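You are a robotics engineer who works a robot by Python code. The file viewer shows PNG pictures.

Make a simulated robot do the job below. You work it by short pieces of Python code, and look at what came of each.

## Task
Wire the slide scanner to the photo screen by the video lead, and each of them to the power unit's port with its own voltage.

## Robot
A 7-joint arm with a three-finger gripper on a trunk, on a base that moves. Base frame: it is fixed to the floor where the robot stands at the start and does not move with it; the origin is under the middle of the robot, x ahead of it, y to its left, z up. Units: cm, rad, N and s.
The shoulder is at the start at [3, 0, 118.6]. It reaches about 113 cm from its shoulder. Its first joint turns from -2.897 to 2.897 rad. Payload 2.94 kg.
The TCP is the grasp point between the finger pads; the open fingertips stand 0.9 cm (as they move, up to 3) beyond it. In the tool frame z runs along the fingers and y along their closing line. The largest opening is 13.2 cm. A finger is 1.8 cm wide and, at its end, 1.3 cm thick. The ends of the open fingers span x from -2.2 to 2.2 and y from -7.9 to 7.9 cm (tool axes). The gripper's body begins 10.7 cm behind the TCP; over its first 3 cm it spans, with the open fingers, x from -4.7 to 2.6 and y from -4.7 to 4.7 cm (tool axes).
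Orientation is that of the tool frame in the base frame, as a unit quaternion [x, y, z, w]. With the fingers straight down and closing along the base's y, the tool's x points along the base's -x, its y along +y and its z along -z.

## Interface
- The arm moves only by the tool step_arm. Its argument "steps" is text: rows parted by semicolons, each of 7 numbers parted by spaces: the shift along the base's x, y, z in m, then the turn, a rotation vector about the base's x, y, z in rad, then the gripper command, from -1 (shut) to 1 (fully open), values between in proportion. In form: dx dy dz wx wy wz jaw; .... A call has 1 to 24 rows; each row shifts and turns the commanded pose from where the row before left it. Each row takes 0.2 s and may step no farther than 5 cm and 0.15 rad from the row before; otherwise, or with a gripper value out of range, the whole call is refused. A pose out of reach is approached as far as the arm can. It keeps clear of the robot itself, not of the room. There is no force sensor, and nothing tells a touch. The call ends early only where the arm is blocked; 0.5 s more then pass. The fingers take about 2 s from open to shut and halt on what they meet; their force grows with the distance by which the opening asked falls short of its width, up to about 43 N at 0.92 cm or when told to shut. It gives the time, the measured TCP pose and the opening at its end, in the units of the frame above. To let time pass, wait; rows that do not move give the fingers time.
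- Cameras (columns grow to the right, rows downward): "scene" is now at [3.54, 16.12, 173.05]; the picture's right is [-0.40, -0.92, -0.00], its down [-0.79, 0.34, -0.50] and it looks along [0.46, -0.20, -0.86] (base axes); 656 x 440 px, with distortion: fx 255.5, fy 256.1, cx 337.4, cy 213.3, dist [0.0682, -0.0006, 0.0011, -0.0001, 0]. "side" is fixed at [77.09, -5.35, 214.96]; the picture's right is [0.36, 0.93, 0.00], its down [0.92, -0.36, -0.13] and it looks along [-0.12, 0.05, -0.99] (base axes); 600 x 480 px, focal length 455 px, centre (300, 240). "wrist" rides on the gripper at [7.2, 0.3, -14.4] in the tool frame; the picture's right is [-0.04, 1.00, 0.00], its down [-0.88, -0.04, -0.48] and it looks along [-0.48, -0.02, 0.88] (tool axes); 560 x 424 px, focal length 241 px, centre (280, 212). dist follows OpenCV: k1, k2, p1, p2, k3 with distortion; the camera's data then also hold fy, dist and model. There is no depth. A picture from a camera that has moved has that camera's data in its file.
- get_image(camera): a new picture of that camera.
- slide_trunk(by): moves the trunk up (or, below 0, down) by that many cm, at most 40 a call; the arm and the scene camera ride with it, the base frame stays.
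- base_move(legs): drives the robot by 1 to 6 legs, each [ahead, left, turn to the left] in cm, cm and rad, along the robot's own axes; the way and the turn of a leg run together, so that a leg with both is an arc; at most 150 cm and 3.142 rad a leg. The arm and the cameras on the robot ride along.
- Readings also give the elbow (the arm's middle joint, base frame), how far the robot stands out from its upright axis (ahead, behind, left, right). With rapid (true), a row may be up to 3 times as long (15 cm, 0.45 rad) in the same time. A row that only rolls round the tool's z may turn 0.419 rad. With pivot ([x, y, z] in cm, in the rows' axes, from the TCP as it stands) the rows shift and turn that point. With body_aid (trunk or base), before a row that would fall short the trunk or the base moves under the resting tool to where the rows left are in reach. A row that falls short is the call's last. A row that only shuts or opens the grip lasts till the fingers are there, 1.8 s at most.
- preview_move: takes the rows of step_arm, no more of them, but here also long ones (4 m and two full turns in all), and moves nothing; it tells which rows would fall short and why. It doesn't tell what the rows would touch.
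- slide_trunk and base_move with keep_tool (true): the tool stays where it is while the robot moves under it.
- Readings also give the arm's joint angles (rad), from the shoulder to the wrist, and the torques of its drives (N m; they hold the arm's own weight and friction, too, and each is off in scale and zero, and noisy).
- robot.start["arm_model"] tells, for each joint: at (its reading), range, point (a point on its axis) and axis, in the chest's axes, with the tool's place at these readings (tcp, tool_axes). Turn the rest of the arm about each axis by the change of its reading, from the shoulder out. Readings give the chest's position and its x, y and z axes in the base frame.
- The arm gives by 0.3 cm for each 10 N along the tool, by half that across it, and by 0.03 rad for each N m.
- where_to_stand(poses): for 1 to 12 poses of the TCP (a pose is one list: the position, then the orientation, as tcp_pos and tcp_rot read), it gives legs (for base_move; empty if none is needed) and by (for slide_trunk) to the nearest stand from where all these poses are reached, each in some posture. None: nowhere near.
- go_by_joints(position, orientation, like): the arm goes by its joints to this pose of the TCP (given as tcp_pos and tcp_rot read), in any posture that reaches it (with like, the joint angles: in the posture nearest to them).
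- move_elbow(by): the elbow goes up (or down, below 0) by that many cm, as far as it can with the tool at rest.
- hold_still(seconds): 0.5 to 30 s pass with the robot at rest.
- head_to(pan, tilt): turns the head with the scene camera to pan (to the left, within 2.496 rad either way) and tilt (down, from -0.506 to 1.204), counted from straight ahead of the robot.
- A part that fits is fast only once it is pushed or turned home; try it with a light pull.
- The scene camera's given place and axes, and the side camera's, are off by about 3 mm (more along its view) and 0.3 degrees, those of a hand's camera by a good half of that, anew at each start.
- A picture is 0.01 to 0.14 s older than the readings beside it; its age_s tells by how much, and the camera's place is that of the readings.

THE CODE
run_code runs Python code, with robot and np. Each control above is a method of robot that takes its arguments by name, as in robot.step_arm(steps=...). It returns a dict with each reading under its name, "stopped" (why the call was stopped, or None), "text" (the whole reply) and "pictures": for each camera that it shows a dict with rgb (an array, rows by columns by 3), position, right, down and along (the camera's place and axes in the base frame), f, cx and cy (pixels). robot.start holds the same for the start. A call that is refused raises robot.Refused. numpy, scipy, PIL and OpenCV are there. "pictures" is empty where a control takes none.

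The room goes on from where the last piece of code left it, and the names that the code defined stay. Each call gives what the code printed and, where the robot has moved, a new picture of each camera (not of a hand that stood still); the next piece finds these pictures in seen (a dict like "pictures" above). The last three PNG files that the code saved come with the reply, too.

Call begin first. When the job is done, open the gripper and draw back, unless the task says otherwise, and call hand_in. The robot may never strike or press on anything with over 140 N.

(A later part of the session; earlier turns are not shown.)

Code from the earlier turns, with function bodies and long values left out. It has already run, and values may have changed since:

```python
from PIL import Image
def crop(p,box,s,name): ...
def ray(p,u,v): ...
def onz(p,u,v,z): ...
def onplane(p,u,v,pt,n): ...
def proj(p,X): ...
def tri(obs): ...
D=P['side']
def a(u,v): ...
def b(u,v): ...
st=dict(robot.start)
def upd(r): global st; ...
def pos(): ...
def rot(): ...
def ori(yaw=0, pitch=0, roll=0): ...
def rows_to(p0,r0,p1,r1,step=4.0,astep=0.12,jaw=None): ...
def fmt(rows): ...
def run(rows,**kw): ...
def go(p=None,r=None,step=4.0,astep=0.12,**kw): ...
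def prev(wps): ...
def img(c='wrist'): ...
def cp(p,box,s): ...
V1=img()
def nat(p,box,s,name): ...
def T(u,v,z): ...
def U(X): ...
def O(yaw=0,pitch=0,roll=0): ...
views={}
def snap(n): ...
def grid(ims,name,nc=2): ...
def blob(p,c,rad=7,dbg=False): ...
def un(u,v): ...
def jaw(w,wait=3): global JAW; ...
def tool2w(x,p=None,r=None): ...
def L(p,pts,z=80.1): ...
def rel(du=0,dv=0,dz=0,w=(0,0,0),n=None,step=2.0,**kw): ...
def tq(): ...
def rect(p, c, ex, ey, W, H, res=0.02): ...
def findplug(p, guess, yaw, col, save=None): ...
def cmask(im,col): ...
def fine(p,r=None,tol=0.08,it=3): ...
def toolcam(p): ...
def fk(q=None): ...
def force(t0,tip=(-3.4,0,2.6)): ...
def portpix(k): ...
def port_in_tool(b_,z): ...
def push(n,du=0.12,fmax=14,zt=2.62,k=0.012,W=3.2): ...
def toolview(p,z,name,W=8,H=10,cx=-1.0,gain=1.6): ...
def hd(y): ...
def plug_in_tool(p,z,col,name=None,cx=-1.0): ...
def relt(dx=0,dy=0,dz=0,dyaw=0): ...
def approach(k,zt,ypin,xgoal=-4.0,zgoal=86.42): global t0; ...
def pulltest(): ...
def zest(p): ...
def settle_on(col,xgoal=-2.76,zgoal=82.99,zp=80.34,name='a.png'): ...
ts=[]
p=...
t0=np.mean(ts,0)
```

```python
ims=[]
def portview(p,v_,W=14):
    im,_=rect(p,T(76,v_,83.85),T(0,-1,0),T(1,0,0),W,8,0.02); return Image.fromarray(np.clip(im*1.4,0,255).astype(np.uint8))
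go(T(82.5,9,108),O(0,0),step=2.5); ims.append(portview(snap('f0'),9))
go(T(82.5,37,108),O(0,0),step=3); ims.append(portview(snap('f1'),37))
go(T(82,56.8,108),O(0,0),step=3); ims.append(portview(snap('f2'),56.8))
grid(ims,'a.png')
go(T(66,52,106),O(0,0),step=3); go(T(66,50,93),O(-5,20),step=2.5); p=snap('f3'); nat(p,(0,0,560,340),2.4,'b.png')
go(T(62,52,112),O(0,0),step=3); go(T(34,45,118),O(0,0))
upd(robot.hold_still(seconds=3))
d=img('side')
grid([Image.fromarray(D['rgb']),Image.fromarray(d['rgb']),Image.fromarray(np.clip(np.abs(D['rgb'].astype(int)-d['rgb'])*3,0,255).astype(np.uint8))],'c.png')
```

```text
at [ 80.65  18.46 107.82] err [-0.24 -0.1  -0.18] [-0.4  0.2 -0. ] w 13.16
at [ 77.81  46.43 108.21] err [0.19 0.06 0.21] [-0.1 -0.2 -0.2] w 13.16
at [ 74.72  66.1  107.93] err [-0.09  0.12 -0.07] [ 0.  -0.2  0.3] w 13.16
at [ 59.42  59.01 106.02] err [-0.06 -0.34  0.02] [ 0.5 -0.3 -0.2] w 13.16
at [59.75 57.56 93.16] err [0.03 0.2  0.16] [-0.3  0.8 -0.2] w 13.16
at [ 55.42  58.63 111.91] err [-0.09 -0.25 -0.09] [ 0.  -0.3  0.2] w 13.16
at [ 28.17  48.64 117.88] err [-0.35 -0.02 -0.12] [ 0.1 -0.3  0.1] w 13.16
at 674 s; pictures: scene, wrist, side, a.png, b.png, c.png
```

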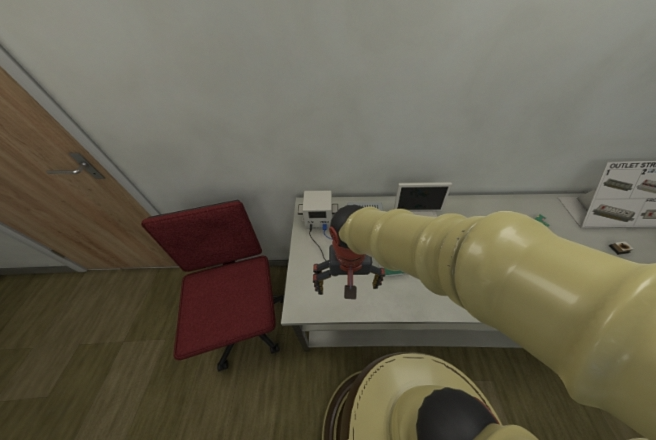

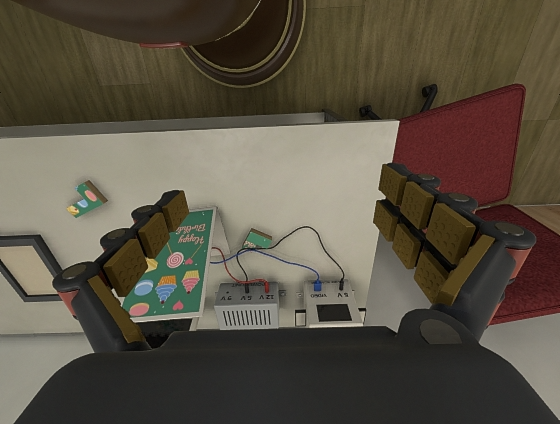

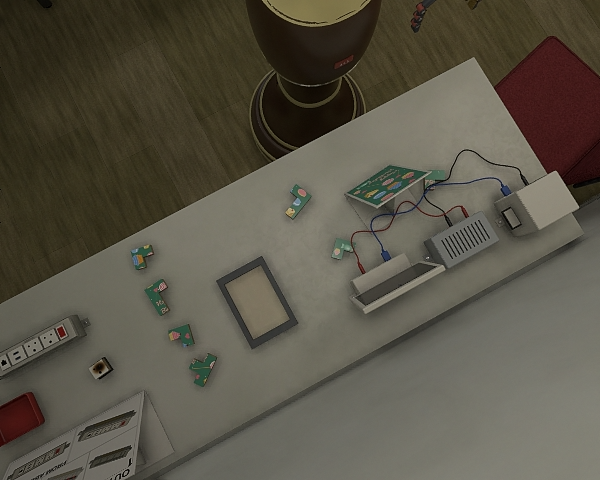

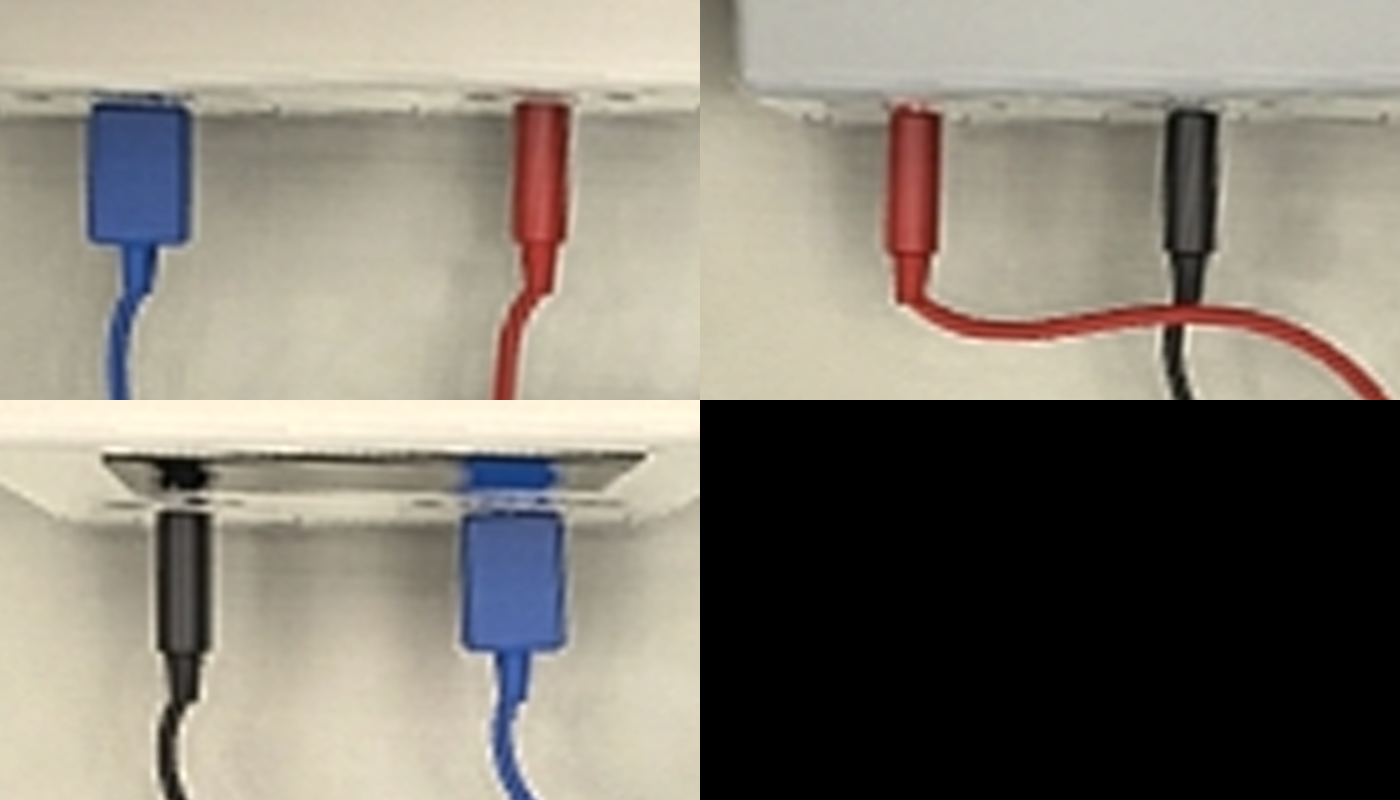

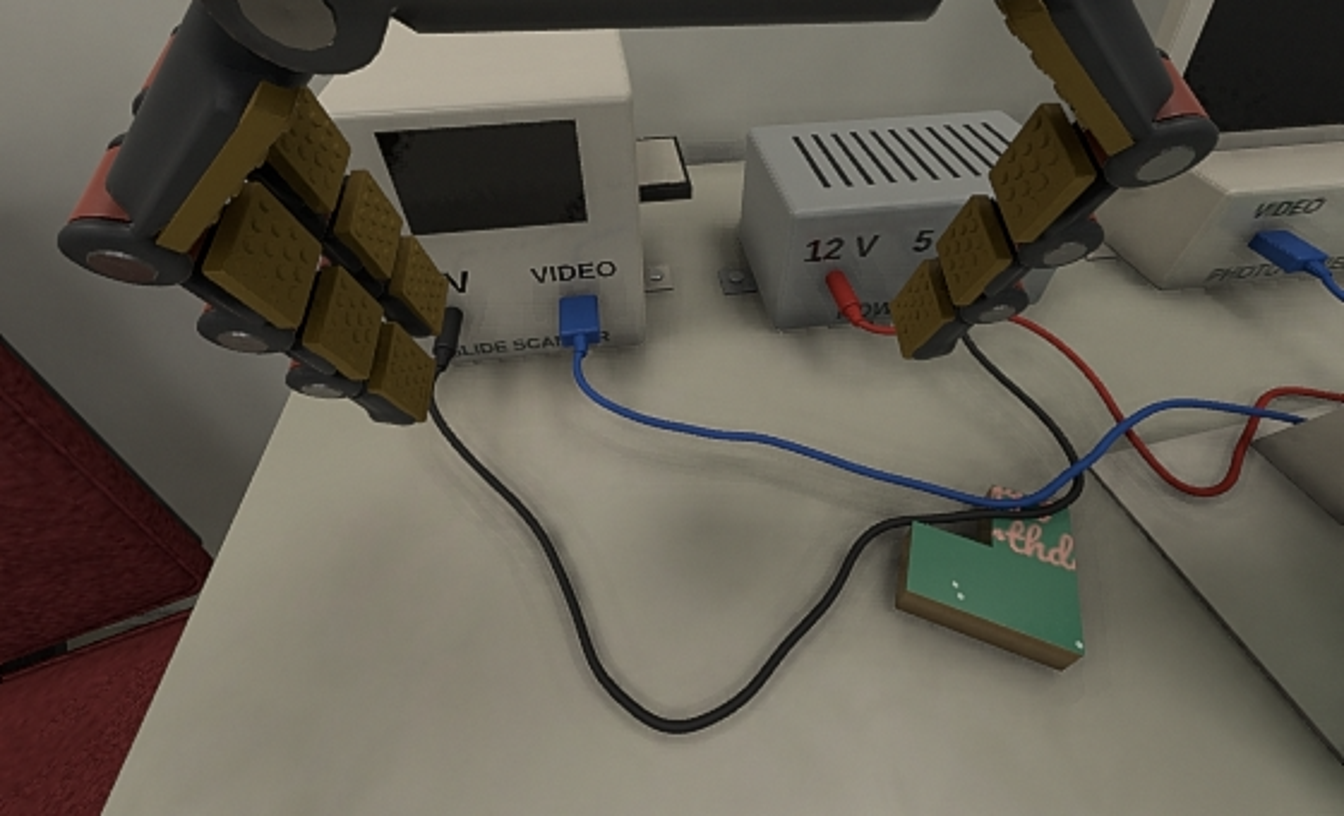

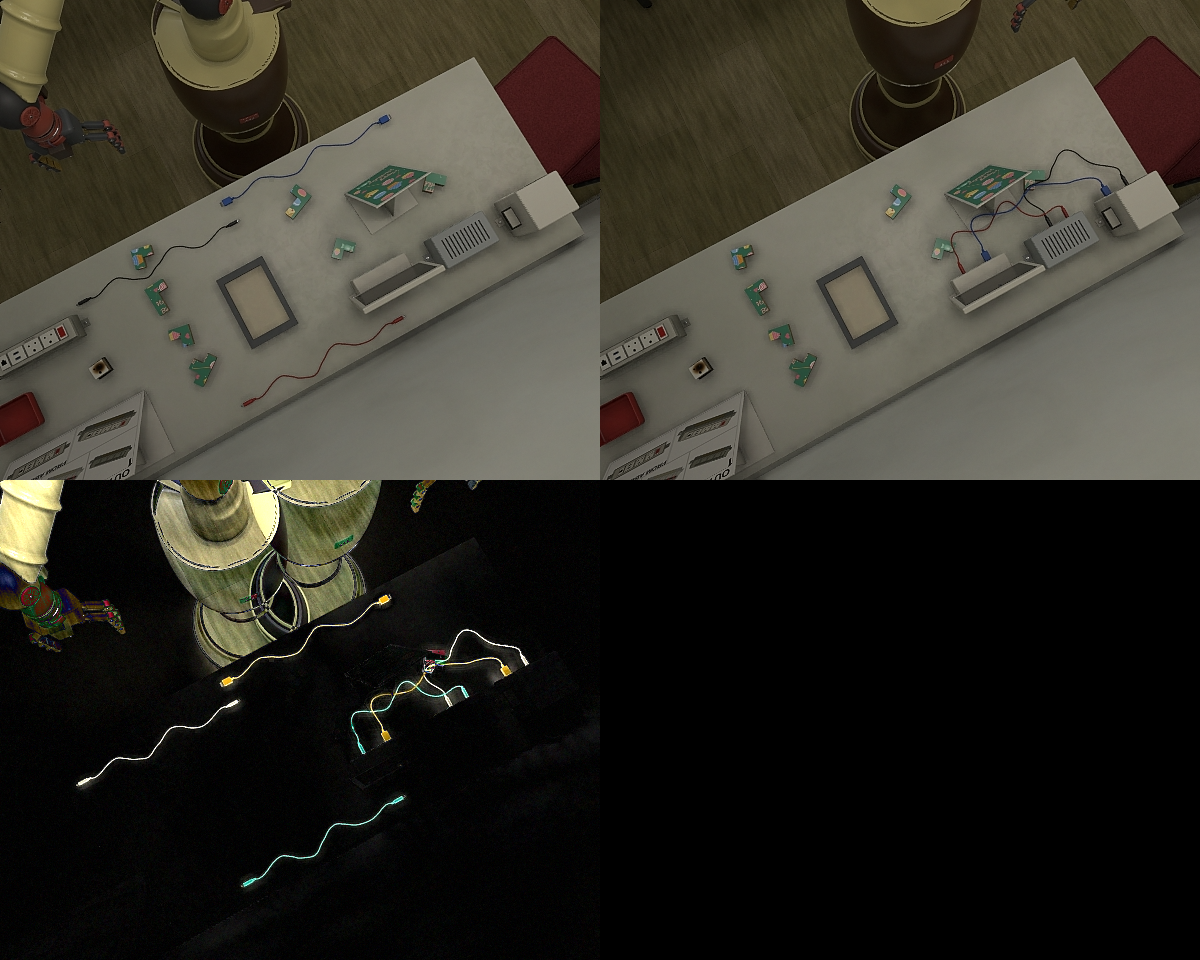

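```python
def back(p,s,box,u,v): return U(onz(p,box[2]-u/s-.5,box[3]-v/s-.5,81.2))
a0=np.array([back(V1,2.5,(0,40,560,340),*c_) for c_ in[(1293,668),(1021,547),(1045,490)]])
a1=np.array([back(views['f3'],2.4,(0,0,560,340),*c_) for c_ in[(1083,655),(905,590),(913,522)]])
print(a0,a1,(a1-a0).round(2),sep='\n')
an=lambda a_:np.degrees(np.arctan2(*(a_[1]-a_[0])[1::-1]))
print('turn',an(a1)-an(a0)); print(st['gripper_width'],U(pos()))
```

```text
[[60.72 36.47 81.2 ]
 [64.67 41.07 81.2 ]
 [66.96 39.05 81.2 ]]
[[59.47 36.64 81.2 ]
 [62.42 41.9  81.2 ]
 [64.97 40.4  81.2 ]]
[[-1.25  0.17  0.  ]
 [-2.25  0.83  0.  ]
 [-1.99  1.35  0.  ]]
turn 11.367243753028049
13.16 [ 33.76  44.96 117.69]
at 674 s; pictures: none, as the robot has not moved
```

```python
w0=img(); d0=img('side'); upd(robot.hold_still(seconds=20)); w1=img(); d1=img('side')
f=lambda a_,b_,box:[Image.fromarray(x).crop(box).resize((480,400),Image.BICUBIC) for x in(a_,b_,np.clip(np.abs(a_.astype(int)-b_)*4,0,255).astype(np.uint8))]
grid(f(w0['rgb'],w1['rgb'],(200,200,368,340))+f(d0['rgb'],d1['rgb'],(325,130,541,310)),'a.png',3)
```

```text
at 694 s; pictures: scene, wrist, side, a.png
```

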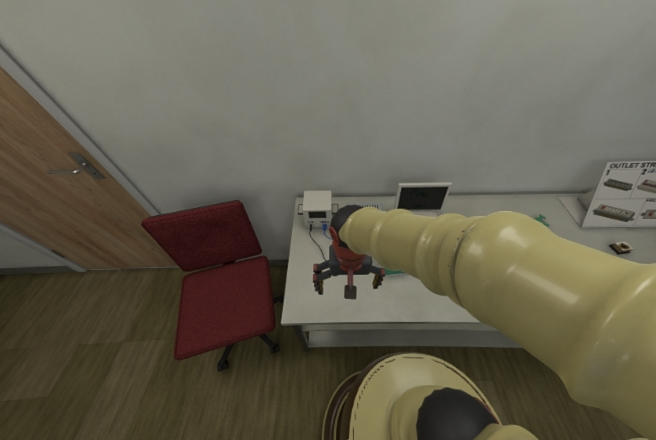

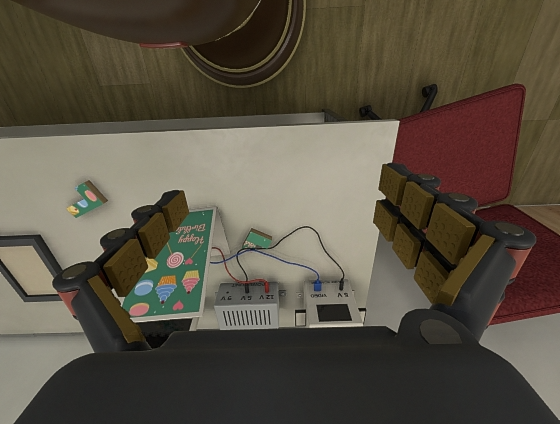

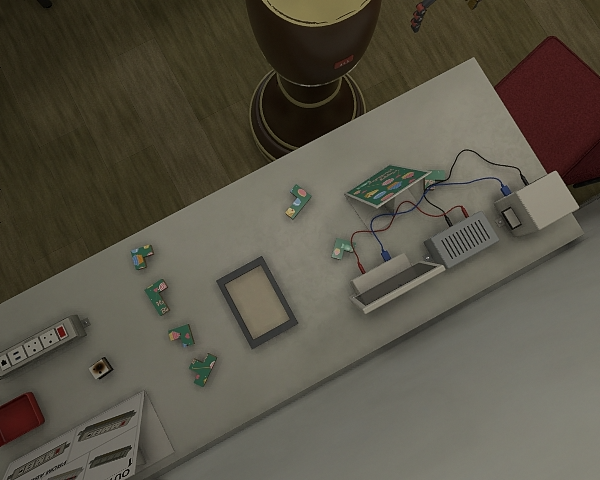

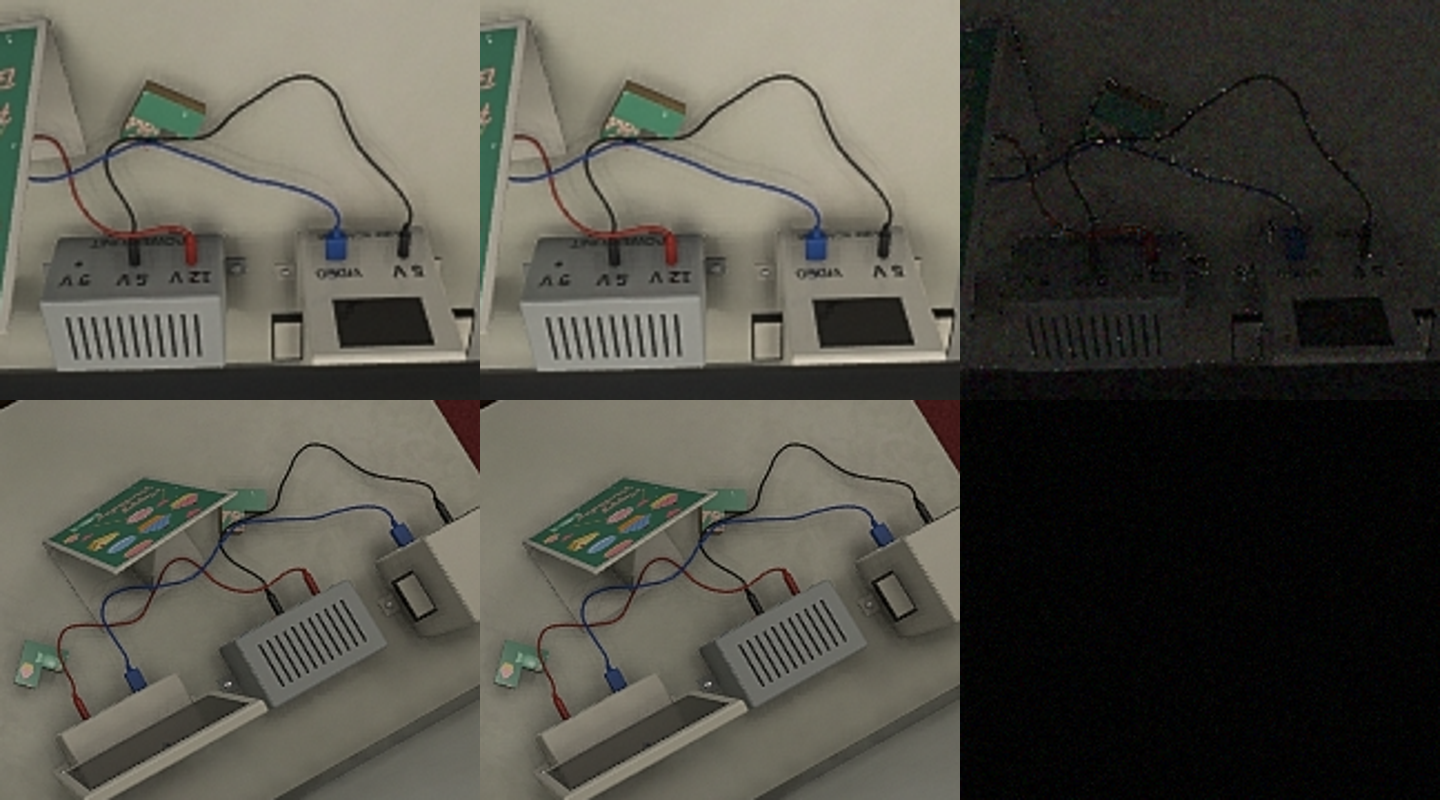

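Request:
hand_in()

```text
Handed in.
```

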